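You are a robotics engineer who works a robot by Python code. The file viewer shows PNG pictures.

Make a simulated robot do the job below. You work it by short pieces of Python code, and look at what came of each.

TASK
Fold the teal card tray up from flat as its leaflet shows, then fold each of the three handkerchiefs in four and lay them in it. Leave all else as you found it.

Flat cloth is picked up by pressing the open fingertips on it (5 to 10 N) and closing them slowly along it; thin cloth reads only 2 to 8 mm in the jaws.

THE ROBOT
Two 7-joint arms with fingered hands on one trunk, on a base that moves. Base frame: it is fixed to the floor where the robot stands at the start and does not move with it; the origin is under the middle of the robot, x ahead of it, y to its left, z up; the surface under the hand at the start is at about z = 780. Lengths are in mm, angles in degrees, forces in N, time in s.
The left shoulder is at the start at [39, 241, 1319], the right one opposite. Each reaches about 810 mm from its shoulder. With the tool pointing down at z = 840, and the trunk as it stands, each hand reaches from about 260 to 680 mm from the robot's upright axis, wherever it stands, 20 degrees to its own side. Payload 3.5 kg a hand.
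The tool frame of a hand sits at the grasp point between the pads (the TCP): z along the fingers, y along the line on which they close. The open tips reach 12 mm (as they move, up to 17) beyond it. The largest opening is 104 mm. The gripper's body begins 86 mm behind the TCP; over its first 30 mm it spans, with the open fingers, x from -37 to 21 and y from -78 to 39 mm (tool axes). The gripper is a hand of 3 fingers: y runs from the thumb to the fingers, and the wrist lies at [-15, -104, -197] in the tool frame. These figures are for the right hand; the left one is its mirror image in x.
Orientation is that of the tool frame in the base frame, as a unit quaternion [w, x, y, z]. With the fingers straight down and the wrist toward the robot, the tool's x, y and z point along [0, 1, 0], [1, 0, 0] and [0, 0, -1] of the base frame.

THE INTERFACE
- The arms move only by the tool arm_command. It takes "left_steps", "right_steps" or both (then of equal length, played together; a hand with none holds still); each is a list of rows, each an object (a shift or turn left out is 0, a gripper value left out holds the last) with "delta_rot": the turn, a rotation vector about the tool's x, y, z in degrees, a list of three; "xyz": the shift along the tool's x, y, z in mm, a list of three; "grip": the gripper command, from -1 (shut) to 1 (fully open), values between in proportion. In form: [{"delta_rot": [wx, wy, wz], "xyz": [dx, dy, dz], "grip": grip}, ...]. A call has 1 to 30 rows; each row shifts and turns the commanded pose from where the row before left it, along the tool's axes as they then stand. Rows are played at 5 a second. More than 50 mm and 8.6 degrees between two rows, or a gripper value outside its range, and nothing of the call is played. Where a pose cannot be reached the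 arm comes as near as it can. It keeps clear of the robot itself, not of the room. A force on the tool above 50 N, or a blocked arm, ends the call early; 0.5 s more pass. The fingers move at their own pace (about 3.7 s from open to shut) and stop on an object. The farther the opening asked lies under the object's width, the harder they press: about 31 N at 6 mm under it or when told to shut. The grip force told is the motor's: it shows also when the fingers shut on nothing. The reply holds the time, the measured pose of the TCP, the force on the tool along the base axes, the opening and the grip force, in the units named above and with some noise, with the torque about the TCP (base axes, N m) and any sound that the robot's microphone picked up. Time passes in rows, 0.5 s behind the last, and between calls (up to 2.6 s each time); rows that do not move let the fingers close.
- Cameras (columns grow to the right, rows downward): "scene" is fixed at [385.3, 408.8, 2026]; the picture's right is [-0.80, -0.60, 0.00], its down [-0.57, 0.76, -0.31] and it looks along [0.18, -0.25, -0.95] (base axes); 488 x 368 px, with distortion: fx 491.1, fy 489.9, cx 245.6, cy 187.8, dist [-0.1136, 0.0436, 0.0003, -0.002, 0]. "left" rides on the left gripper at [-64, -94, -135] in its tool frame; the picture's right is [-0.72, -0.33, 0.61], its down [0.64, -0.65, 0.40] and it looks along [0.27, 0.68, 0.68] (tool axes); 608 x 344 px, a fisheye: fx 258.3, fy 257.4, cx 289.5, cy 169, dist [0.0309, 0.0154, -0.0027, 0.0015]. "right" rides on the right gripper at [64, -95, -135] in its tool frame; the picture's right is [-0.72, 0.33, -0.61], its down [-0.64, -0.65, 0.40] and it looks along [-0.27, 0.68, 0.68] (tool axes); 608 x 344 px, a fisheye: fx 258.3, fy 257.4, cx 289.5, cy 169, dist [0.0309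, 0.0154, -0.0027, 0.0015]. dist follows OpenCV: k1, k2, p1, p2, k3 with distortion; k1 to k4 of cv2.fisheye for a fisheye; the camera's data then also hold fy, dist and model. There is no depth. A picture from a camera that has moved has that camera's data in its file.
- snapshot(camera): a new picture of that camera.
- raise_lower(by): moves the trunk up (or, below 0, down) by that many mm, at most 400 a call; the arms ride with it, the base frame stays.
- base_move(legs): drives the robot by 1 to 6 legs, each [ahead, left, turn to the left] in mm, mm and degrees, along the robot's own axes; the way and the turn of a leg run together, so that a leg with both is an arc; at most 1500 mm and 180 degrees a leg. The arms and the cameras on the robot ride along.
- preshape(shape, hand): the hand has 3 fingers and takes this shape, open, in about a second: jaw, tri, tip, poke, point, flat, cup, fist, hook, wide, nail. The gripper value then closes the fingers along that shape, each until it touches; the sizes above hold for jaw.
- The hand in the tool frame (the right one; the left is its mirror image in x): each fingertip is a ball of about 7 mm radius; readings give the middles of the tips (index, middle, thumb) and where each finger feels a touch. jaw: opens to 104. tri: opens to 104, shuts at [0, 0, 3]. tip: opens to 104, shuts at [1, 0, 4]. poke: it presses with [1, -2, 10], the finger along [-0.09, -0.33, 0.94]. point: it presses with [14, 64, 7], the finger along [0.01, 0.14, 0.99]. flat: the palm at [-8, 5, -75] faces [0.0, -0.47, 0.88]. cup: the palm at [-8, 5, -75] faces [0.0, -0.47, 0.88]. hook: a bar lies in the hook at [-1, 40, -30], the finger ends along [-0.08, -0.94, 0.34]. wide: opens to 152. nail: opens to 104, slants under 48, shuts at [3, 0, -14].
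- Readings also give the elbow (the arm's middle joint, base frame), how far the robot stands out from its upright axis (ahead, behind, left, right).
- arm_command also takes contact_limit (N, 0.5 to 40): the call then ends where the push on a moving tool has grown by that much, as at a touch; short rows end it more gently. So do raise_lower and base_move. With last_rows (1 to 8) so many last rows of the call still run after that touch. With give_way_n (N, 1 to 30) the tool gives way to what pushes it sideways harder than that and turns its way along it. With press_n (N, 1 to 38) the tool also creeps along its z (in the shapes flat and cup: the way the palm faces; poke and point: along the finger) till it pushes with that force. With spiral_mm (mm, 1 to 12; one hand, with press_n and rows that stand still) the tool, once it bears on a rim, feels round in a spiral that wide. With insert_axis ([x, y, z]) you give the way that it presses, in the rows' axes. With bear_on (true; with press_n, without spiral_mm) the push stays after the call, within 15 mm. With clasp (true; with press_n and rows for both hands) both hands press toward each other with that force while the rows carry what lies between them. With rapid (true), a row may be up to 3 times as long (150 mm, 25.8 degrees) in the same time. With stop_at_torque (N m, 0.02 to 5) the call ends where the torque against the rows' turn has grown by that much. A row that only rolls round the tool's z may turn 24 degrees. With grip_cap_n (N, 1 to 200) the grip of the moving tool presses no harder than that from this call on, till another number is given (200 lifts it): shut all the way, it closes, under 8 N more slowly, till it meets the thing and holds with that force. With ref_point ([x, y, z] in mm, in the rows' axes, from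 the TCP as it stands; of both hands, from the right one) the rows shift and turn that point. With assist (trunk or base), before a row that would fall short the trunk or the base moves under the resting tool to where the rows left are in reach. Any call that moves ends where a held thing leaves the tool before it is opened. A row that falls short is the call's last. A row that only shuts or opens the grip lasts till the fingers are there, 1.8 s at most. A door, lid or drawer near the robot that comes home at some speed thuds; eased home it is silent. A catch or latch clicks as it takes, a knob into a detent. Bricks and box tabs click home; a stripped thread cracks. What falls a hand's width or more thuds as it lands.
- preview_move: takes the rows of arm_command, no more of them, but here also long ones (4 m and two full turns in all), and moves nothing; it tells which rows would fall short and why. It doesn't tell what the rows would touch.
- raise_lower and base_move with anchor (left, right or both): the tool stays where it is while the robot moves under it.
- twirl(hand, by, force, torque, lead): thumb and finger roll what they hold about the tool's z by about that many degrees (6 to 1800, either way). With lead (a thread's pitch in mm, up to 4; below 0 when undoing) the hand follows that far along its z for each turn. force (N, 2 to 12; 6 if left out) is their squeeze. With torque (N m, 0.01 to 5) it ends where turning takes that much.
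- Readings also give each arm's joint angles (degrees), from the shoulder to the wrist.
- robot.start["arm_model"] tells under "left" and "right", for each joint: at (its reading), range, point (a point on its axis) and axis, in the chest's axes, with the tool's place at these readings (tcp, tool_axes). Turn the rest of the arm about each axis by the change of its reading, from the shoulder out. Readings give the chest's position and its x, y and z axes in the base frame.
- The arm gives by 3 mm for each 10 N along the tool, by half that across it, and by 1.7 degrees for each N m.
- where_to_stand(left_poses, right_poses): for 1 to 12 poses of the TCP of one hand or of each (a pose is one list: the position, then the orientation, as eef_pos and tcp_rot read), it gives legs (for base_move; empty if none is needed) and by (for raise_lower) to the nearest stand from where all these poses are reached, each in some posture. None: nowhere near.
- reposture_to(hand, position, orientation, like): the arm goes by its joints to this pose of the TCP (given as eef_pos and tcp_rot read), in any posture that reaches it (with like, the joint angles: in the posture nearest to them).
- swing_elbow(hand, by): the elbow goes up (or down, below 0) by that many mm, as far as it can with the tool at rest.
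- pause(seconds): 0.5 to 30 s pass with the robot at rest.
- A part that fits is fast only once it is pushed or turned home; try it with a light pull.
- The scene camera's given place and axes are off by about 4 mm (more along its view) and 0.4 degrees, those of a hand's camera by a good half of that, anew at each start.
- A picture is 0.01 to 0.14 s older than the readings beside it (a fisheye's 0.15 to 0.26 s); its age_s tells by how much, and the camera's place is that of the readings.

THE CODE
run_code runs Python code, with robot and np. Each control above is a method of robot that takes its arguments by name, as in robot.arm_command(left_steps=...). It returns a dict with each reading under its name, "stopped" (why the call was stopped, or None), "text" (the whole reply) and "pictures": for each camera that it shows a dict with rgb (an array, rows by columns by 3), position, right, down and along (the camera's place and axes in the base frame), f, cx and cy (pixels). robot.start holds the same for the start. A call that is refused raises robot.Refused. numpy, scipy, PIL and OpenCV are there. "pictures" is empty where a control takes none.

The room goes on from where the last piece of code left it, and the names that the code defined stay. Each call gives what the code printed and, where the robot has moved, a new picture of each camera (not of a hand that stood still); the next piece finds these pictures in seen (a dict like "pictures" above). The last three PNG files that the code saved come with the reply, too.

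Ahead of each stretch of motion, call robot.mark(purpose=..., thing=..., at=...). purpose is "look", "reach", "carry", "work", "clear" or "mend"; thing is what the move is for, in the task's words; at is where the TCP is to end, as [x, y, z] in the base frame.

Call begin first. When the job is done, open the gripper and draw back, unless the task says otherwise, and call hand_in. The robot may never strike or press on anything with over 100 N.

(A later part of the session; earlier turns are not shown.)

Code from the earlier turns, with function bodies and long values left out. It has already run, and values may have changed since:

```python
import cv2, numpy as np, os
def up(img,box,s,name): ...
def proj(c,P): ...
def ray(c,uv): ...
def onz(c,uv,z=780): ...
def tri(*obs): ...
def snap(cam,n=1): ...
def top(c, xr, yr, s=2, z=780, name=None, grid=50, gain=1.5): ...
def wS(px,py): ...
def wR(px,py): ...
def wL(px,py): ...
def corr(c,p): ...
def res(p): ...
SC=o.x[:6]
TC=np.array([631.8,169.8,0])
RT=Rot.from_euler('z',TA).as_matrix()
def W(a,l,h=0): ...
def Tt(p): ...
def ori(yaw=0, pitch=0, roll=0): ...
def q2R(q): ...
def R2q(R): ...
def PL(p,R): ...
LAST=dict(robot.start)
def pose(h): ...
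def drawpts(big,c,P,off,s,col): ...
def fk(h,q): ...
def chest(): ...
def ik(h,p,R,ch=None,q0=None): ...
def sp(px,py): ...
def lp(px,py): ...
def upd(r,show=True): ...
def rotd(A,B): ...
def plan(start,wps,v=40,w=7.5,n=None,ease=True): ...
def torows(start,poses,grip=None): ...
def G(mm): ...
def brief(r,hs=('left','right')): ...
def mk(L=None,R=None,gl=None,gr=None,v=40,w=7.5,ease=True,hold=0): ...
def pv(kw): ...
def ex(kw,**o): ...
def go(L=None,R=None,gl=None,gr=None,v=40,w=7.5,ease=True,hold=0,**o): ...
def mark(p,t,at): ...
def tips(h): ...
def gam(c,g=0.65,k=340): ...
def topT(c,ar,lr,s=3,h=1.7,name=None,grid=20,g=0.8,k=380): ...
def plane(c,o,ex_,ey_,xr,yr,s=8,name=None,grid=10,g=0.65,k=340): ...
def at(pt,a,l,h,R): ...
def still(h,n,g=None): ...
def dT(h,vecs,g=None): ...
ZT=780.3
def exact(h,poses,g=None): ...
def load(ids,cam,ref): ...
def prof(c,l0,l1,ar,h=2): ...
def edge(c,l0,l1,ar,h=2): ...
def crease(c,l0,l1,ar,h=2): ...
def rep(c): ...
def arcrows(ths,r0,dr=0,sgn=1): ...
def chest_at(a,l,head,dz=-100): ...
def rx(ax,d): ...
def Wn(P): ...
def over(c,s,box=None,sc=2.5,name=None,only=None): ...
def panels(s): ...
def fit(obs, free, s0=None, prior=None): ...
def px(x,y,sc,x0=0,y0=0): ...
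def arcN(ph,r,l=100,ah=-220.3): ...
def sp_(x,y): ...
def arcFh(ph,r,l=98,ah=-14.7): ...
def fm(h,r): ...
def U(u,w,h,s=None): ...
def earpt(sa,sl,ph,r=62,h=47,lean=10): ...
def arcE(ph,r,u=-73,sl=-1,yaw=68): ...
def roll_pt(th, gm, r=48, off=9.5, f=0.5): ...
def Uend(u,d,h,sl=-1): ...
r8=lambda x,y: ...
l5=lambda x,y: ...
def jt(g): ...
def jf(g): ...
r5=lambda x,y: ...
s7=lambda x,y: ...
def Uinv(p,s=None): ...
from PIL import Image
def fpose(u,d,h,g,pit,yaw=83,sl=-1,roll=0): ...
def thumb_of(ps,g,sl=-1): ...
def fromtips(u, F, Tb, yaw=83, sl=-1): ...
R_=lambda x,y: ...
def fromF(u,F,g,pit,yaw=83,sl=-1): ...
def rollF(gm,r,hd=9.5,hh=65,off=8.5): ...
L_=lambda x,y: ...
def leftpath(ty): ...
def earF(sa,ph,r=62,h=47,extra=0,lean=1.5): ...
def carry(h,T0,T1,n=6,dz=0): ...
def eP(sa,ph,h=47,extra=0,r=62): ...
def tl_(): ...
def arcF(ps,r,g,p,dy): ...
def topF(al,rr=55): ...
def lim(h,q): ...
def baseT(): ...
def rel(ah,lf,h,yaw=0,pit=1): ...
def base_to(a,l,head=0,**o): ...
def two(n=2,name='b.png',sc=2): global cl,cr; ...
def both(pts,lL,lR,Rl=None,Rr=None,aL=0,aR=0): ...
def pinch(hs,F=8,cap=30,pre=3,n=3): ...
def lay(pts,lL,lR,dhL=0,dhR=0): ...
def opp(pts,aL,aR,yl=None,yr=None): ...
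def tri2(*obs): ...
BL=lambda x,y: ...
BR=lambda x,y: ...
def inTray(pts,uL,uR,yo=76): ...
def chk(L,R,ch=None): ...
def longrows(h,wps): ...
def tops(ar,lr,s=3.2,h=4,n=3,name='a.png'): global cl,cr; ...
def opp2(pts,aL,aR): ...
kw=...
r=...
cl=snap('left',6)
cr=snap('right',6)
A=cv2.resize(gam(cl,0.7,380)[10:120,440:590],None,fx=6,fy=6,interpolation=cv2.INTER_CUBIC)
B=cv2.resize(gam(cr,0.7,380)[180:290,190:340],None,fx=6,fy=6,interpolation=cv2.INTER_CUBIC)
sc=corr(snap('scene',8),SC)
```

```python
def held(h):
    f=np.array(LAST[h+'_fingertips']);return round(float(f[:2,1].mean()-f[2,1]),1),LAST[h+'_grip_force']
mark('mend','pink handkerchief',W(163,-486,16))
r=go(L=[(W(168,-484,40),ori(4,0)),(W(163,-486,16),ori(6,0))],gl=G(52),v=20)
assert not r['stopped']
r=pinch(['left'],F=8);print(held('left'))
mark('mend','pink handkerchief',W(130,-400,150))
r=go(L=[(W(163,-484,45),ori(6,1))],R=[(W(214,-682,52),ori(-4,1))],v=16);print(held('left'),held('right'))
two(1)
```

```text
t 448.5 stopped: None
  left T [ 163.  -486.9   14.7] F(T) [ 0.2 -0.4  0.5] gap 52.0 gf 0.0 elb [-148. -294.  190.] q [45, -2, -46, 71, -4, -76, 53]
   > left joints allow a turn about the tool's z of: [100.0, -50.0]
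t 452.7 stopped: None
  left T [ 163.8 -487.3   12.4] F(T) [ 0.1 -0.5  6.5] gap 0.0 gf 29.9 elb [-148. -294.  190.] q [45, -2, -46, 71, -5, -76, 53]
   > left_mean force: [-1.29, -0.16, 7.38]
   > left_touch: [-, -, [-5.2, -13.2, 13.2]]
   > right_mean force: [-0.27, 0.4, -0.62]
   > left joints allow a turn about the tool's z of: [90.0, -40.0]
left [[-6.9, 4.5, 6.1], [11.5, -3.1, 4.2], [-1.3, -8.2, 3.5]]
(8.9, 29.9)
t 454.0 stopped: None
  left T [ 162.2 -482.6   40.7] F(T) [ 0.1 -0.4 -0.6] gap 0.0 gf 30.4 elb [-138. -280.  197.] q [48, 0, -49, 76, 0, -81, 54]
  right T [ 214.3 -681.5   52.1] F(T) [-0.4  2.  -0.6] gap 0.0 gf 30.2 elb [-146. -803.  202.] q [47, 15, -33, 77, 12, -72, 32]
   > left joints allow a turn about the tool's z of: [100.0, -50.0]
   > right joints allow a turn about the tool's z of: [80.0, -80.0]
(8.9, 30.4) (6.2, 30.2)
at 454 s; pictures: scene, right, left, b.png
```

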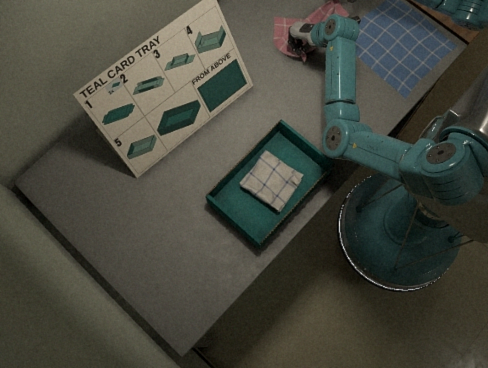

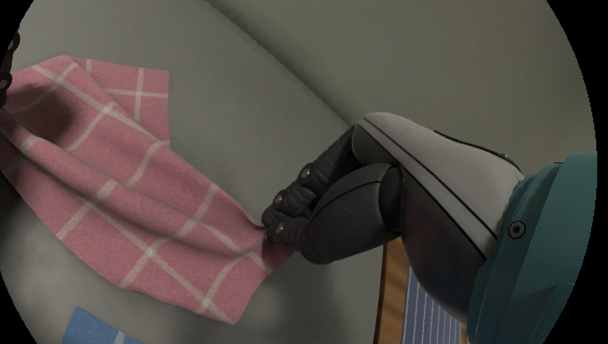

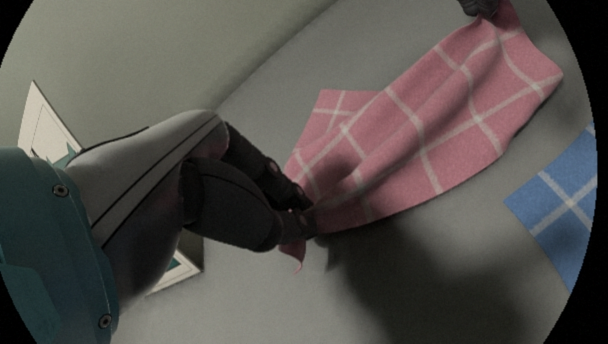

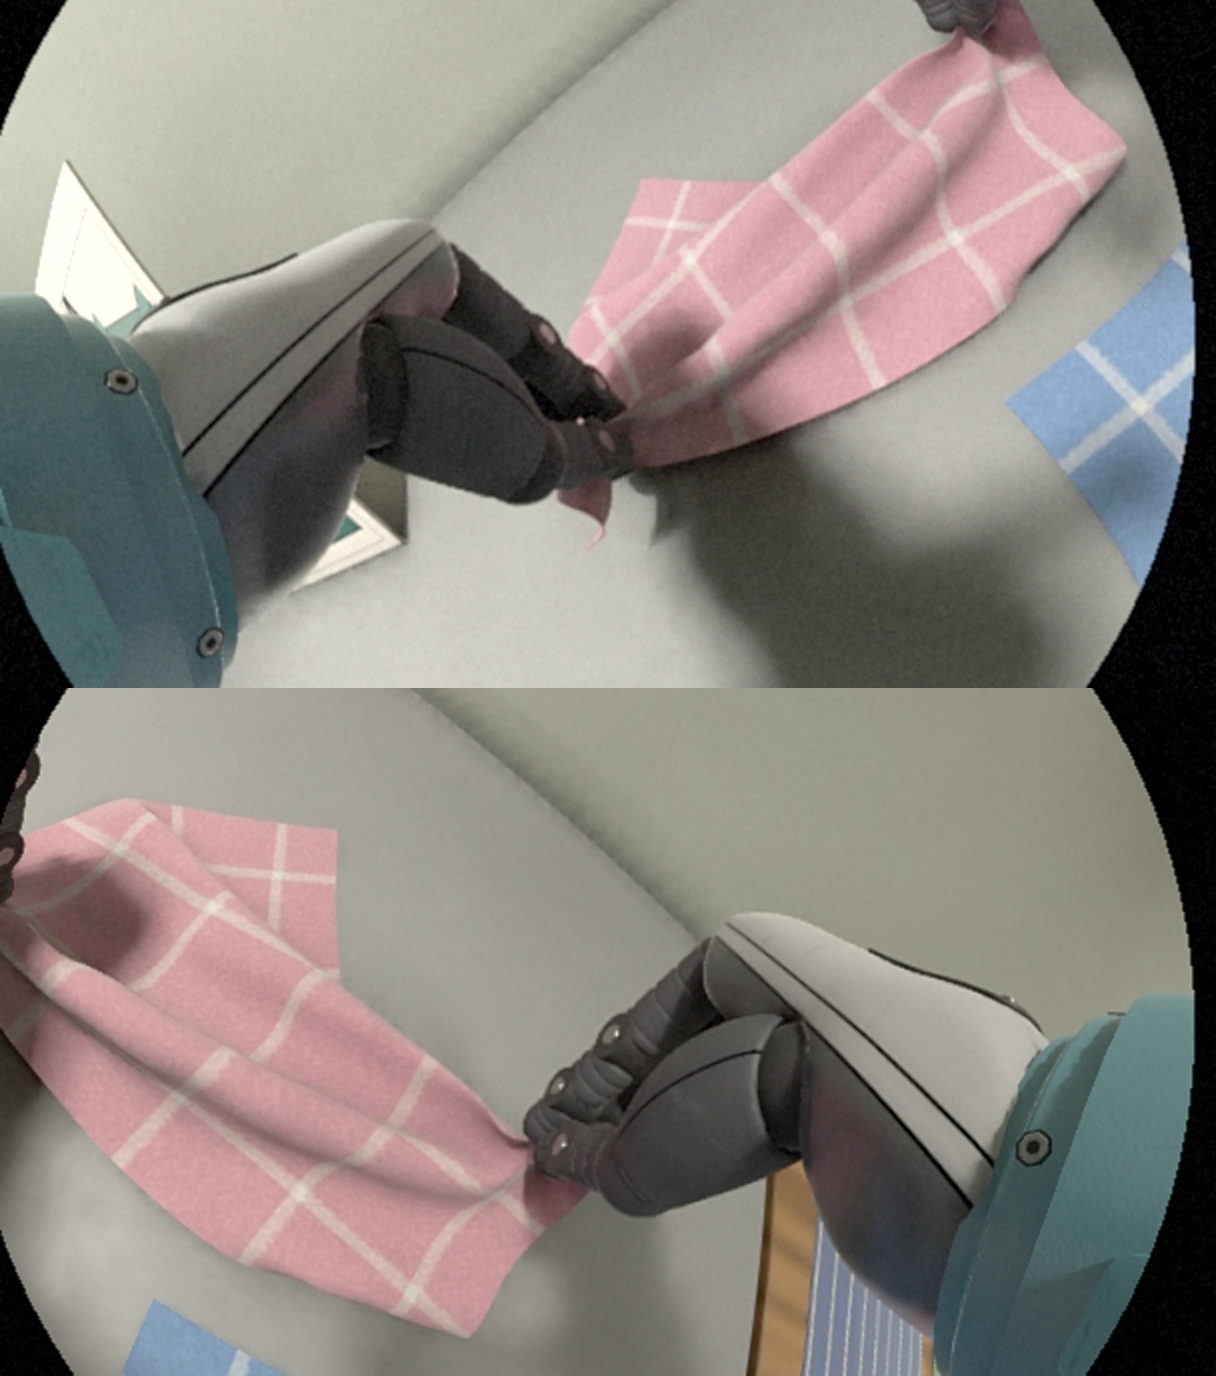

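```python
mark('mend','pink handkerchief',W(120,-376,215))
r=go(L=[(W(160,-462,105),ori(5,1)),(W(155,-410,155),ori(2,2))],R=[(W(200,-660,110),ori(0,1)),(W(190,-610,155),ori(6,2))],v=24);print(held('left'),held('right'))
assert not r['stopped']
r=upd(robot.raise_lower(by=60),False);brief(r)
r=base_to(-462,-466,0);print(held('left'),held('right'))
two(1)
pl,pr=Tt(pose('left')[0]),Tt(pose('right')[0])
Lp=[(75,-376,185,3),(15,-376,135,4),(-55,-376,75,6),(-122,-376,30,8)]
Rp=[(125,-571,150,3),(75,-568,105,4),(15,-566,60,6),(-52,-566,30,8)]
kw=mk(L=[(W(a,l,h),ori(0,p)) for a,l,h,p in Lp],R=[(W(a,l,h),ori(10,p)) for a,l,h,p in Rp],v=24)
r=pv(kw)
```

```text
t 456.0 stopped: None
  left T [ 154.4 -410.5  155. ] F(T) [ 0.1 -0.9  0.1] gap 0.0 gf 30.1 elb [-119. -207.  223.] q [53, 14, -43, 100, 14, -96, 46]
  right T [ 190.3 -610.8  155. ] F(T) [-0.9  1.3 -0.5] gap 0.0 gf 30.4 elb [-119. -790.  228.] q [54, 12, -36, 91, 18, -87, 30]
   > left joints allow a turn about the tool's z of: [130.0, -40.0]
   > right joints allow a turn about the tool's z of: [100.0, -100.0]
(8.9, 30.1) (6.2, 30.4)
t 457.4 stopped: None
  left T [ 155.3 -410.3  213.4] F(T) [ 0.1 -0.2  0.4] gap 0.0 gf 30.5 elb [-150. -256.  261.] q [45, 4, -30, 96, 2, -95, 33]
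  right T [ 189.9 -611.2  213.2] F(T) [-0.6  1.3 -0.3] gap 0.0 gf 29.6 elb [-137. -758.  280.] q [50, 6, -28, 86, 11, -87, 22]
t 458.7 stopped: None
  left T [ 107.5 -372.5  215.1] F(T) [-0.3 -0.4  0.3] gap 0.0 gf 29.6 elb [-197. -220.  261.] q [45, 4, -31, 96, 2, -95, 33]
  right T [ 144.3 -573.   214.8] F(T) [-1.2  0.9 -0.3] gap 0.0 gf 29.9 elb [-181. -722.  280.] q [50, 6, -28, 86, 11, -87, 22]
base [-4.617e+02 -4.637e+02 -1.000e-01] [650.0, 240.0, 310.0, 320.0]
(8.9, 29.6) (6.2, 29.9)
preview 14 rows: every row is in reach
left fingertips at the last pose, as now bent (base frame): [[473.0, -198.0, 806.0], [468.0, -180.0, 807.0], [462.0, -191.0, 805.0]]
right fingertips at the last pose, as now bent (base frame): [[518.0, -380.0, 807.0], [519.0, -400.0, 807.0], [512.0, -390.0, 808.0]]
at 460 s; pictures: scene, right, left, b.png
```

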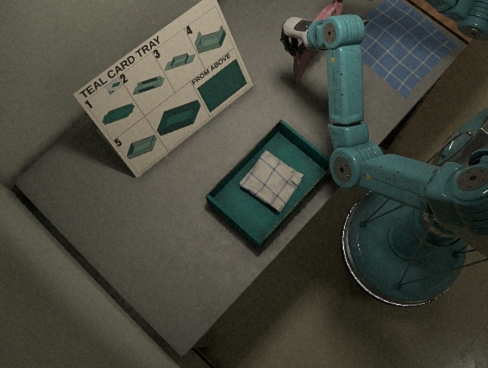

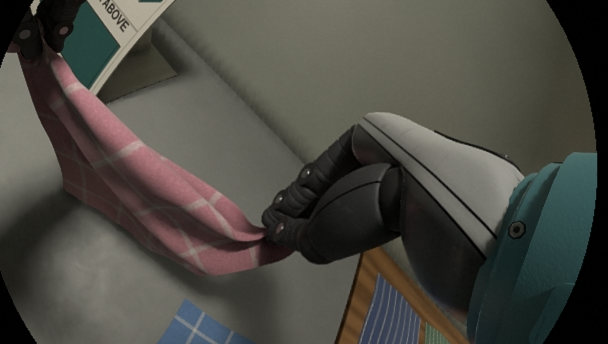

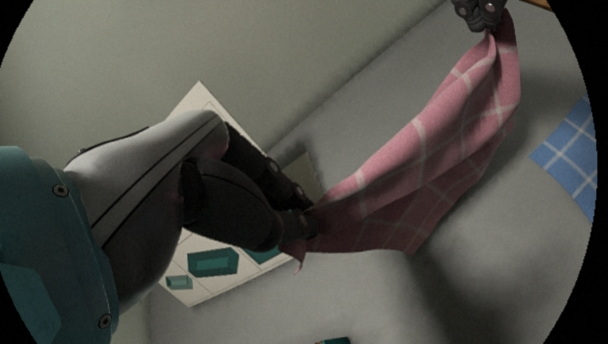

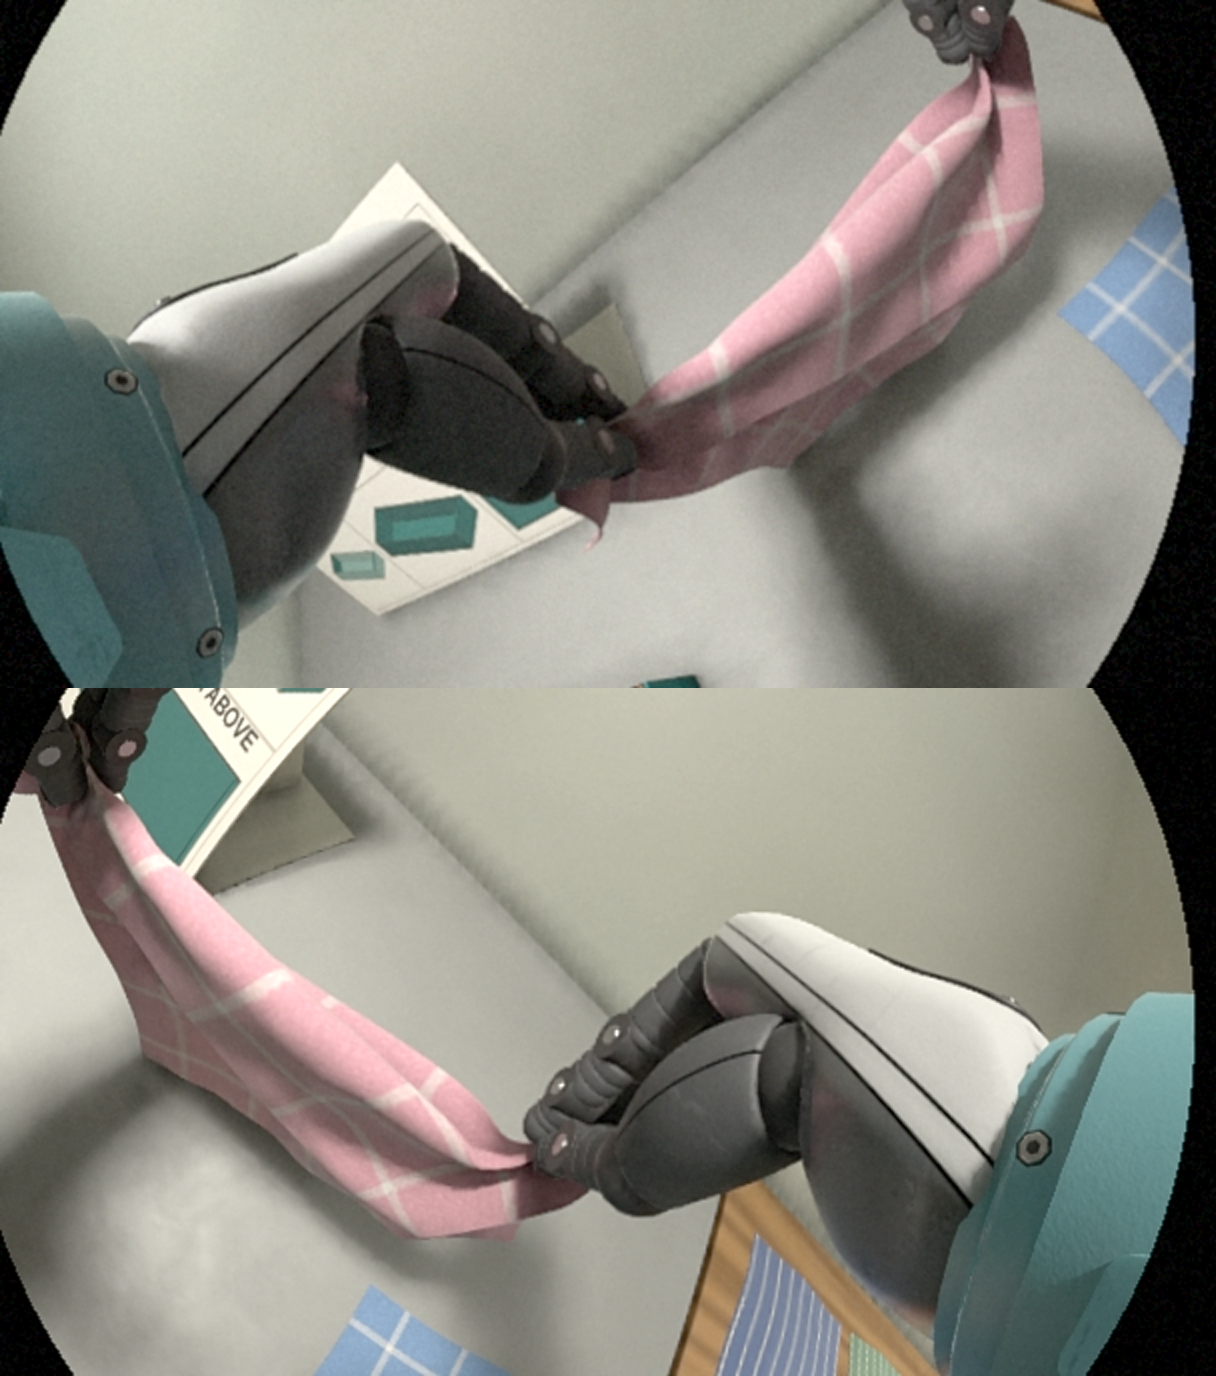

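```python
mark('mend','pink handkerchief',W(-122,-376,30))
r=ex(kw);print(held('left'),held('right'))
two(2)
sc=corr(snap('scene',8),SC);topT(sc,(-180,160),(-650,-290),s=2.6,h=4,name='a.png',grid=20,g=0.8,k=400)
```

```text
t 463.4 stopped: None
  left T [-121.9 -375.9   29.5] F(T) [ 0.2 -0.5  0.5] gap 0.0 gf 30.1 elb [-408. -130.  189.] q [2, 23, -53, 120, -27, -76, 59]
  right T [ -52.6 -566.    30.1] F(T) [-0.6  1.9  0.4] gap 0.0 gf 30.7 elb [-381. -795.  189.] q [7, 21, -40, 113, -10, -64, 39]
   > left joints allow a turn about the tool's z of: [310.0, -40.0]
   > right joints allow a turn about the tool's z of: [40.0, -260.0]
(8.9, 30.1) (6.2, 30.7)
at 463 s; pictures: scene, right, left, b.png, a.png
```

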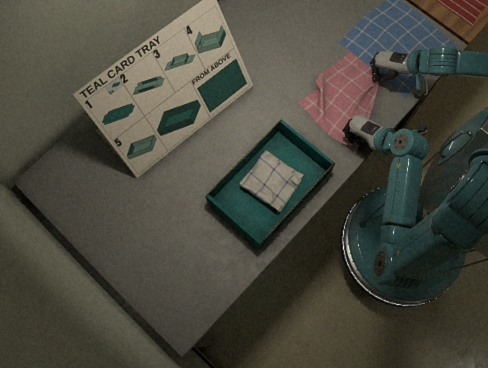

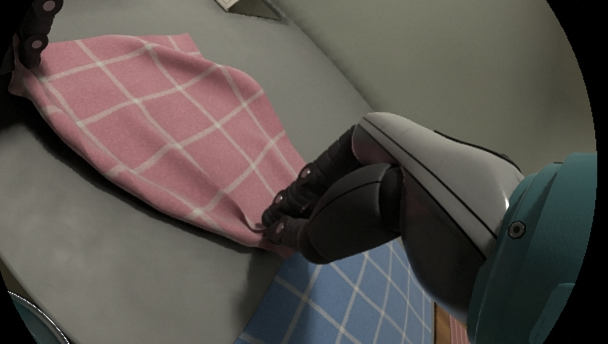

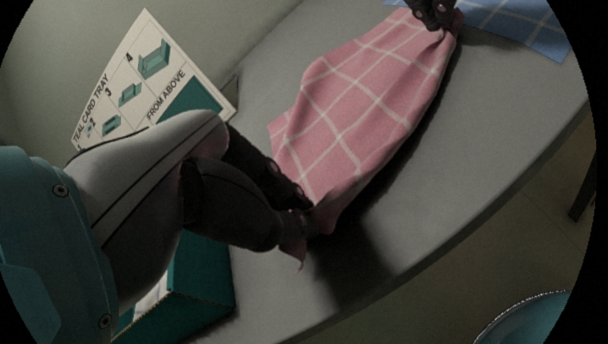

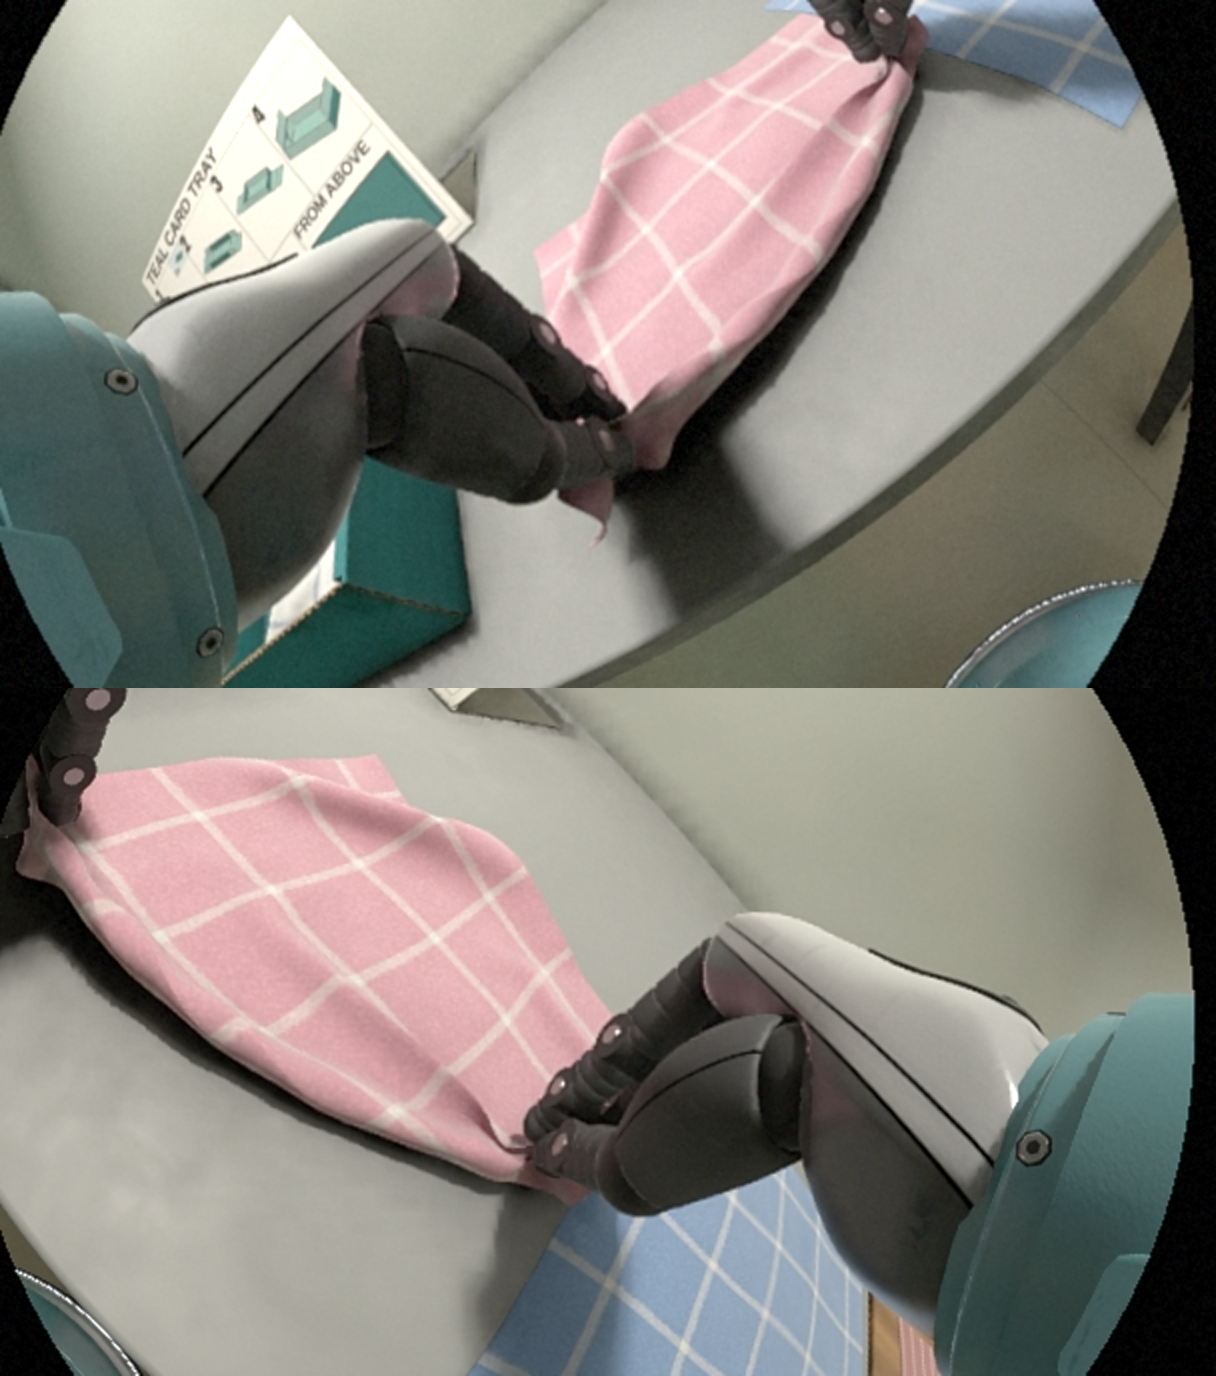

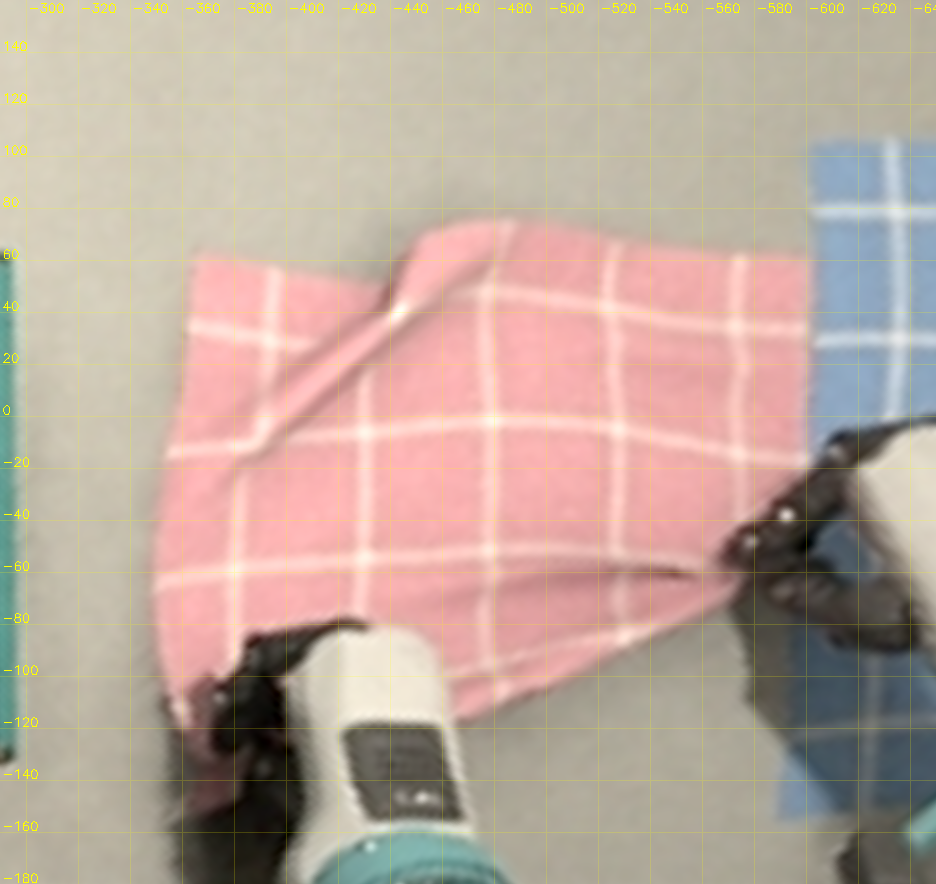

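```python
mark('reach','pink handkerchief',W(25,-388,52))
r=ex({h+'_steps':[dict(xyz=[0,0,0],grip=G(26))] for h in('left','right')})
kw=mk(L=[(W(-118,-376,62),ori(-2,6)),(W(-50,-380,78),ori(-7,2)),(W(22,-387,52),ori(-10,0))],R=[(W(-50,-566,62),ori(10,6)),(W(-15,-570,72),ori(10,2)),(W(24,-574,52),ori(10,0))],gl=G(52),gr=G(52),v=26)
r=pv(kw)
if 'every row is in reach' in r['text']:
    r=ex(kw)
    tops((-110,100),(-630,-330),3.0,h=1.5)
```

```text
t 464.7 stopped: None
  left T [-122.  -376.    29.9] F(T) [ 0.2 -0.1  0.6] gap 26.0 gf 0.0 elb [-408. -130.  189.] q [2, 23, -53, 121, -27, -76, 59]
  right T [ -52.4 -566.    30.2] F(T) [-0.5  1.5  0.4] gap 25.7 gf 0.0 elb [-381. -795.  189.] q [7, 21, -40, 113, -10, -64, 39]
   > left_mean force: [0.02, -0.25, 0.5]
   > right_mean force: [-0.24, 1.61, 0.36]
   > left joints allow a turn about the tool's z of: [310.0, -40.0]
   > right joints allow a turn about the tool's z of: [40.0, -260.0]
preview 8 rows: every row is in reach
left fingertips at the last pose, as now bent (base frame): [[629.0, -229.0, 829.0], [635.0, -213.0, 829.0], [591.0, -212.0, 829.0]]
right fingertips at the last pose, as now bent (base frame): [[612.0, -396.0, 829.0], [615.0, -413.0, 829.0], [571.0, -405.0, 830.0]]
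t 466.9 stopped: None
  left T [  21.9 -387.    52.6] F(T) [-0.5  0.  -0.1] gap 50.0 gf 0.0 elb [-279. -164.  211.] q [27, 15, -44, 98, 5, -73, 37]
  right T [  23.9 -573.8   53. ] F(T) [-0.4  1.3 -0.5] gap 50.4 gf 0.1 elb [-297. -775.  206.] q [23, 17, -37, 100, 6, -72, 30]
   > left joints allow a turn about the tool's z of: [130.0, -70.0]
   > right joints allow a turn about the tool's z of: [60.0, -130.0]
at 467 s; pictures: scene, right, left, a.png
```

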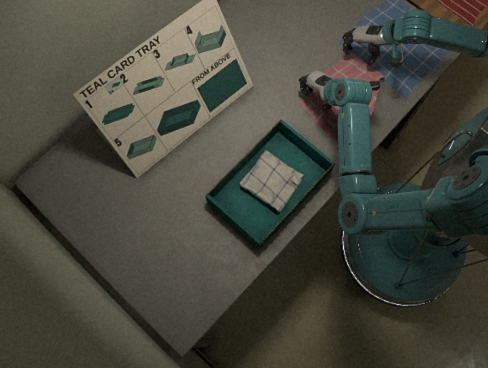

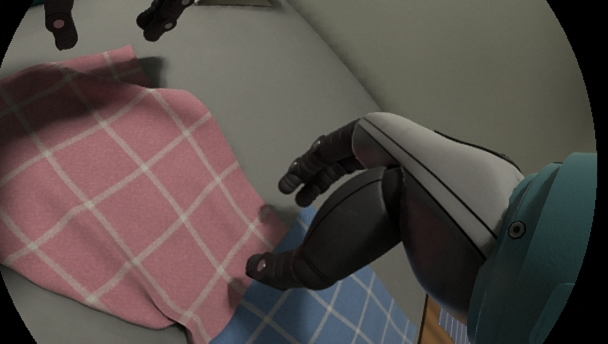

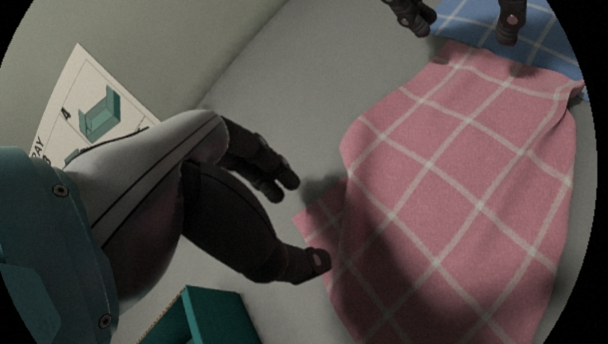

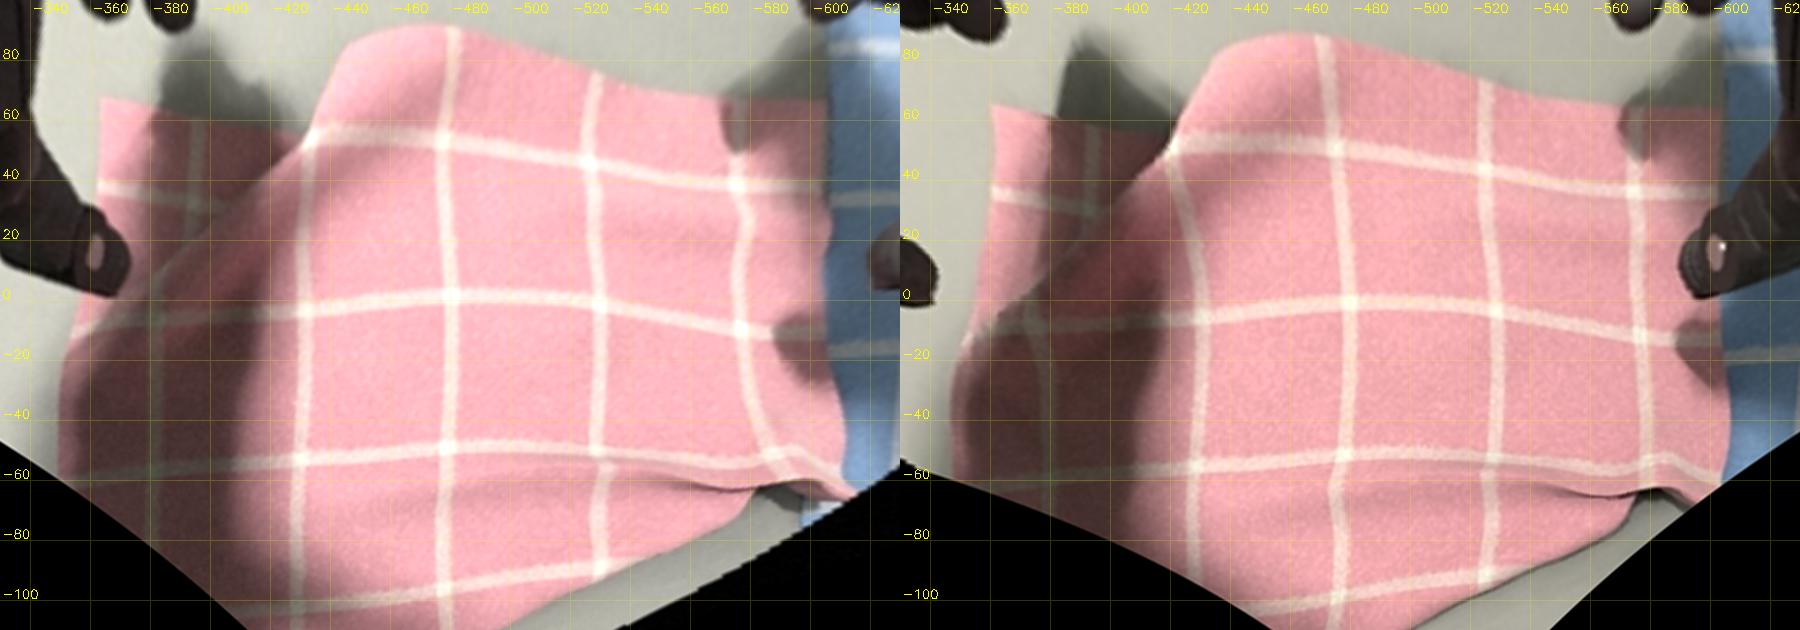

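```python
mark('reach','pink handkerchief',W(33,-388,16))
r=go(L=[(W(33,-388,34),ori(-10,0)),(W(33,-388,16),ori(-10,0))],R=[(W(33,-574,34),ori(10,0)),(W(33,-574,16),ori(10,0))],gl=G(46),gr=G(50),v=20)
assert not r['stopped']
r=pinch(['left','right'],F=8);print(held('left'),held('right'))
if min(held('left')[0],held('right')[0])>7:
    mark('work','pink handkerchief',W(50,-348,255))
    r=go(L=[(W(30,-382,60),ori(-8,1)),(W(30,-360,170),ori(-4,2)),(W(50,-348,255),ori(-2,2))],R=[(W(30,-570,60),ori(8,1)),(W(30,-552,170),ori(4,2)),(W(50,-545,255),ori(2,2))],v=28);print(held('left'),held('right'))
    robot.snapshot(camera='left');robot.snapshot(camera='left')
two(2)
```

```text
t 468.0 stopped: None
  left T [  33.3 -387.9   15.7] F(T) [-0.4 -0.2  0.1] gap 46.1 gf 0.0 elb [-279. -173.  209.] q [27, 14, -44, 90, 3, -66, 37]
  right T [  33.5 -573.9   15.1] F(T) [-1.   1.2 -0.1] gap 50.5 gf 0.0 elb [-296. -766.  204.] q [24, 15, -38, 92, 5, -64, 30]
   > left joints allow a turn about the tool's z of: [110.0, -60.0]
   > right joints allow a turn about the tool's z of: [60.0, -110.0]
t 472.1 stopped: None
  left T [  32.2 -388.2   12.2] F(T) [-2.6 -0.3  8.5] gap 0.0 gf 30.4 elb [-280. -174.  208.] q [27, 14, -44, 89, 3, -65, 37]
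  right T [  33.3 -573.7   11.8] F(T) [-1.7  2.   7.4] gap 0.0 gf 30.0 elb [-297. -765.  204.] q [23, 15, -38, 91, 5, -64, 30]
   > left_mean force: [-1.77, 0.06, 7.49]
   > left_touch: [-, -, [-3.1, -14.8, 11.6]]
   > right_mean force: [-1.64, 1.24, 7.32]
   > right_touch: [-, -, [2.9, -12.7, 11.7]]
   > left joints allow a turn about the tool's z of: [110.0, -60.0]
   > right joints allow a turn about the tool's z of: [60.0, -110.0]
left [[-6.0, 2.3, 4.2], [9.6, -2.1, 2.2], [1.1, -10.7, 3.9]]
right [[5.9, 0.8, 3.1], [-9.8, -0.3, 3.7], [-0.7, -8.3, 3.6]]
(10.8, 30.4) (8.6, 30.0)
t 474.6 stopped: None
  left T [  51.7 -347.9  251.1] F(T) [-0.1 -0.   0.1] gap 0.0 gf 30.0 elb [-202. -170.  263.] q [45, 13, -32, 113, 14, -105, 35]
  right T [  51.8 -545.3  251.1] F(T) [-0.2  1.1 -0.6] gap 0.0 gf 30.1 elb [-184. -754.  283.] q [50, 13, -41, 110, 16, -105, 44]
   > left joints allow a turn about the tool's z of: [200.0, -20.0]
   > right joints allow a turn about the tool's z of: [20.0, -160.0]
(11.7, 30.0) (8.6, 30.1)
at 475 s; pictures: scene, right, left, b.png
```

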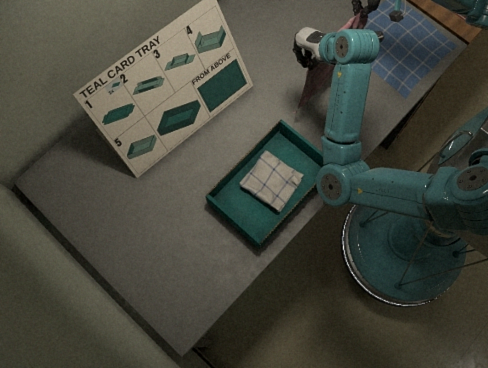

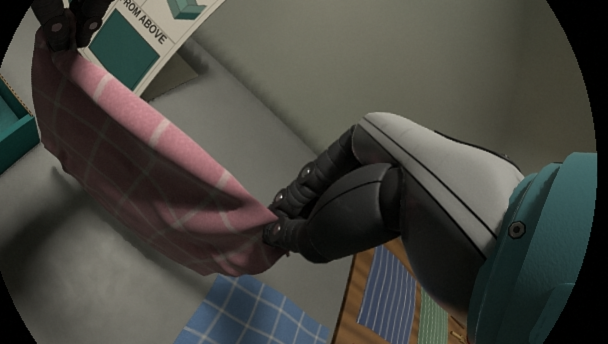

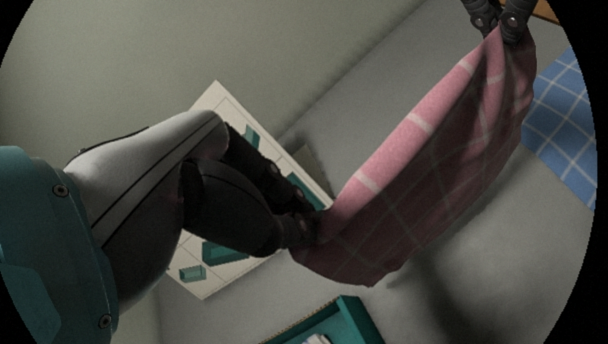

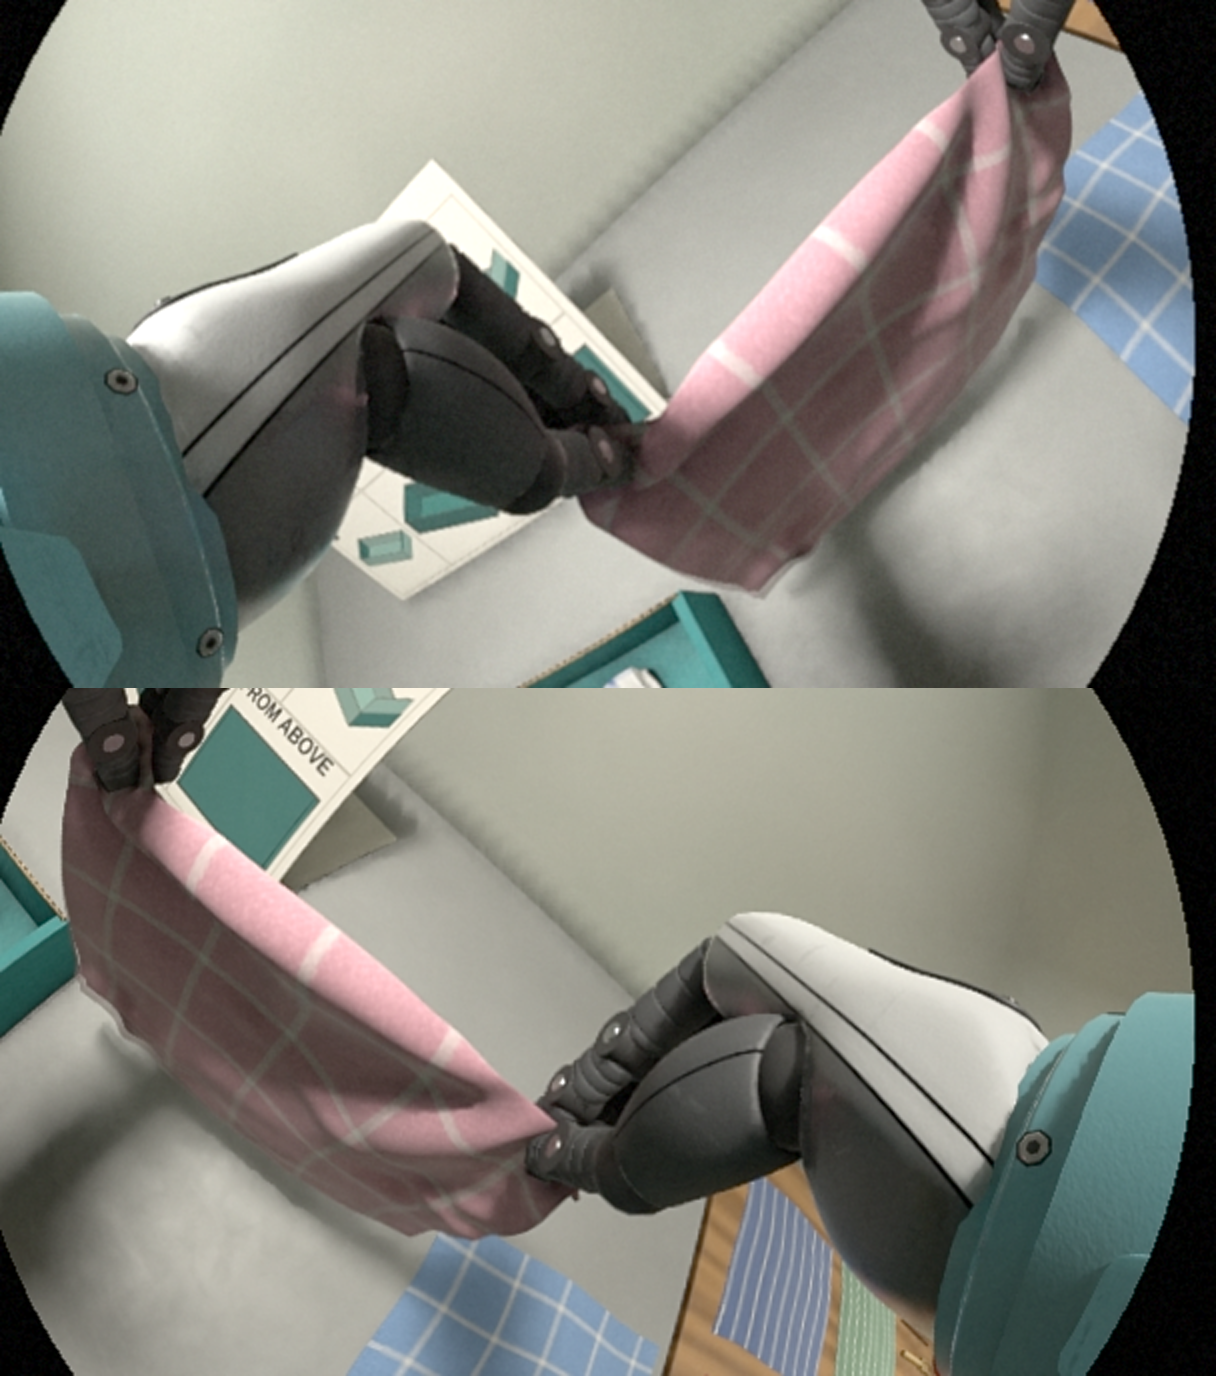

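```python
cl=snap('left',4);cr=snap('right',4)
A=cv2.resize(gam(cl,0.55,400)[0:320,270:560],None,fx=3,fy=3,interpolation=cv2.INTER_CUBIC)
B=cv2.resize(gam(cr,0.55,400)[0:320,20:310],None,fx=3,fy=3,interpolation=cv2.INTER_CUBIC)
Image.fromarray(np.hstack([A,B])).save('b.png')
def frontT(c,a0,hr,lr,s=3):
    Hs=hr[1]-np.arange(int((hr[1]-hr[0])*s))/s;Ls=lr[1]-np.arange(int((lr[1]-lr[0])*s))/s
    H,L=np.meshgrid(Hs,Ls,indexing='ij');P=TC+np.stack([np.full(H.size,a0),L.ravel(),ZT+H.ravel()],1)@RT.T
    uv=proj(c,P).astype(np.float32);im=cv2.remap(gam(c,0.55,400),uv[:,0].reshape(H.shape),uv[:,1].reshape(H.shape),cv2.INTER_CUBIC).copy()
    for x in range(int(np.ceil(hr[0]/20))*20,hr[1],20):
        r_=int((hr[1]-x)*s);cv2.line(im,(0,r_),(14,r_),(255,255,0),1);cv2.putText(im,str(x),(16,r_+4),0,0.42,(255,255,0),1)
    for y in range(int(np.ceil(lr[0]/20))*20,lr[1],20):
        q=int((lr[1]-y)*s);cv2.line(im,(q,0),(q,10),(255,255,0),1);cv2.putText(im,str(y),(q+2,22),0,0.42,(255,255,0),1)
    return im
Image.fromarray(np.hstack([frontT(c,42,(-20,290),(-600,-300)) for c in(cl,cr)])).save('a.png')
```

```text
at 475 s; pictures: b.png, a.png
```

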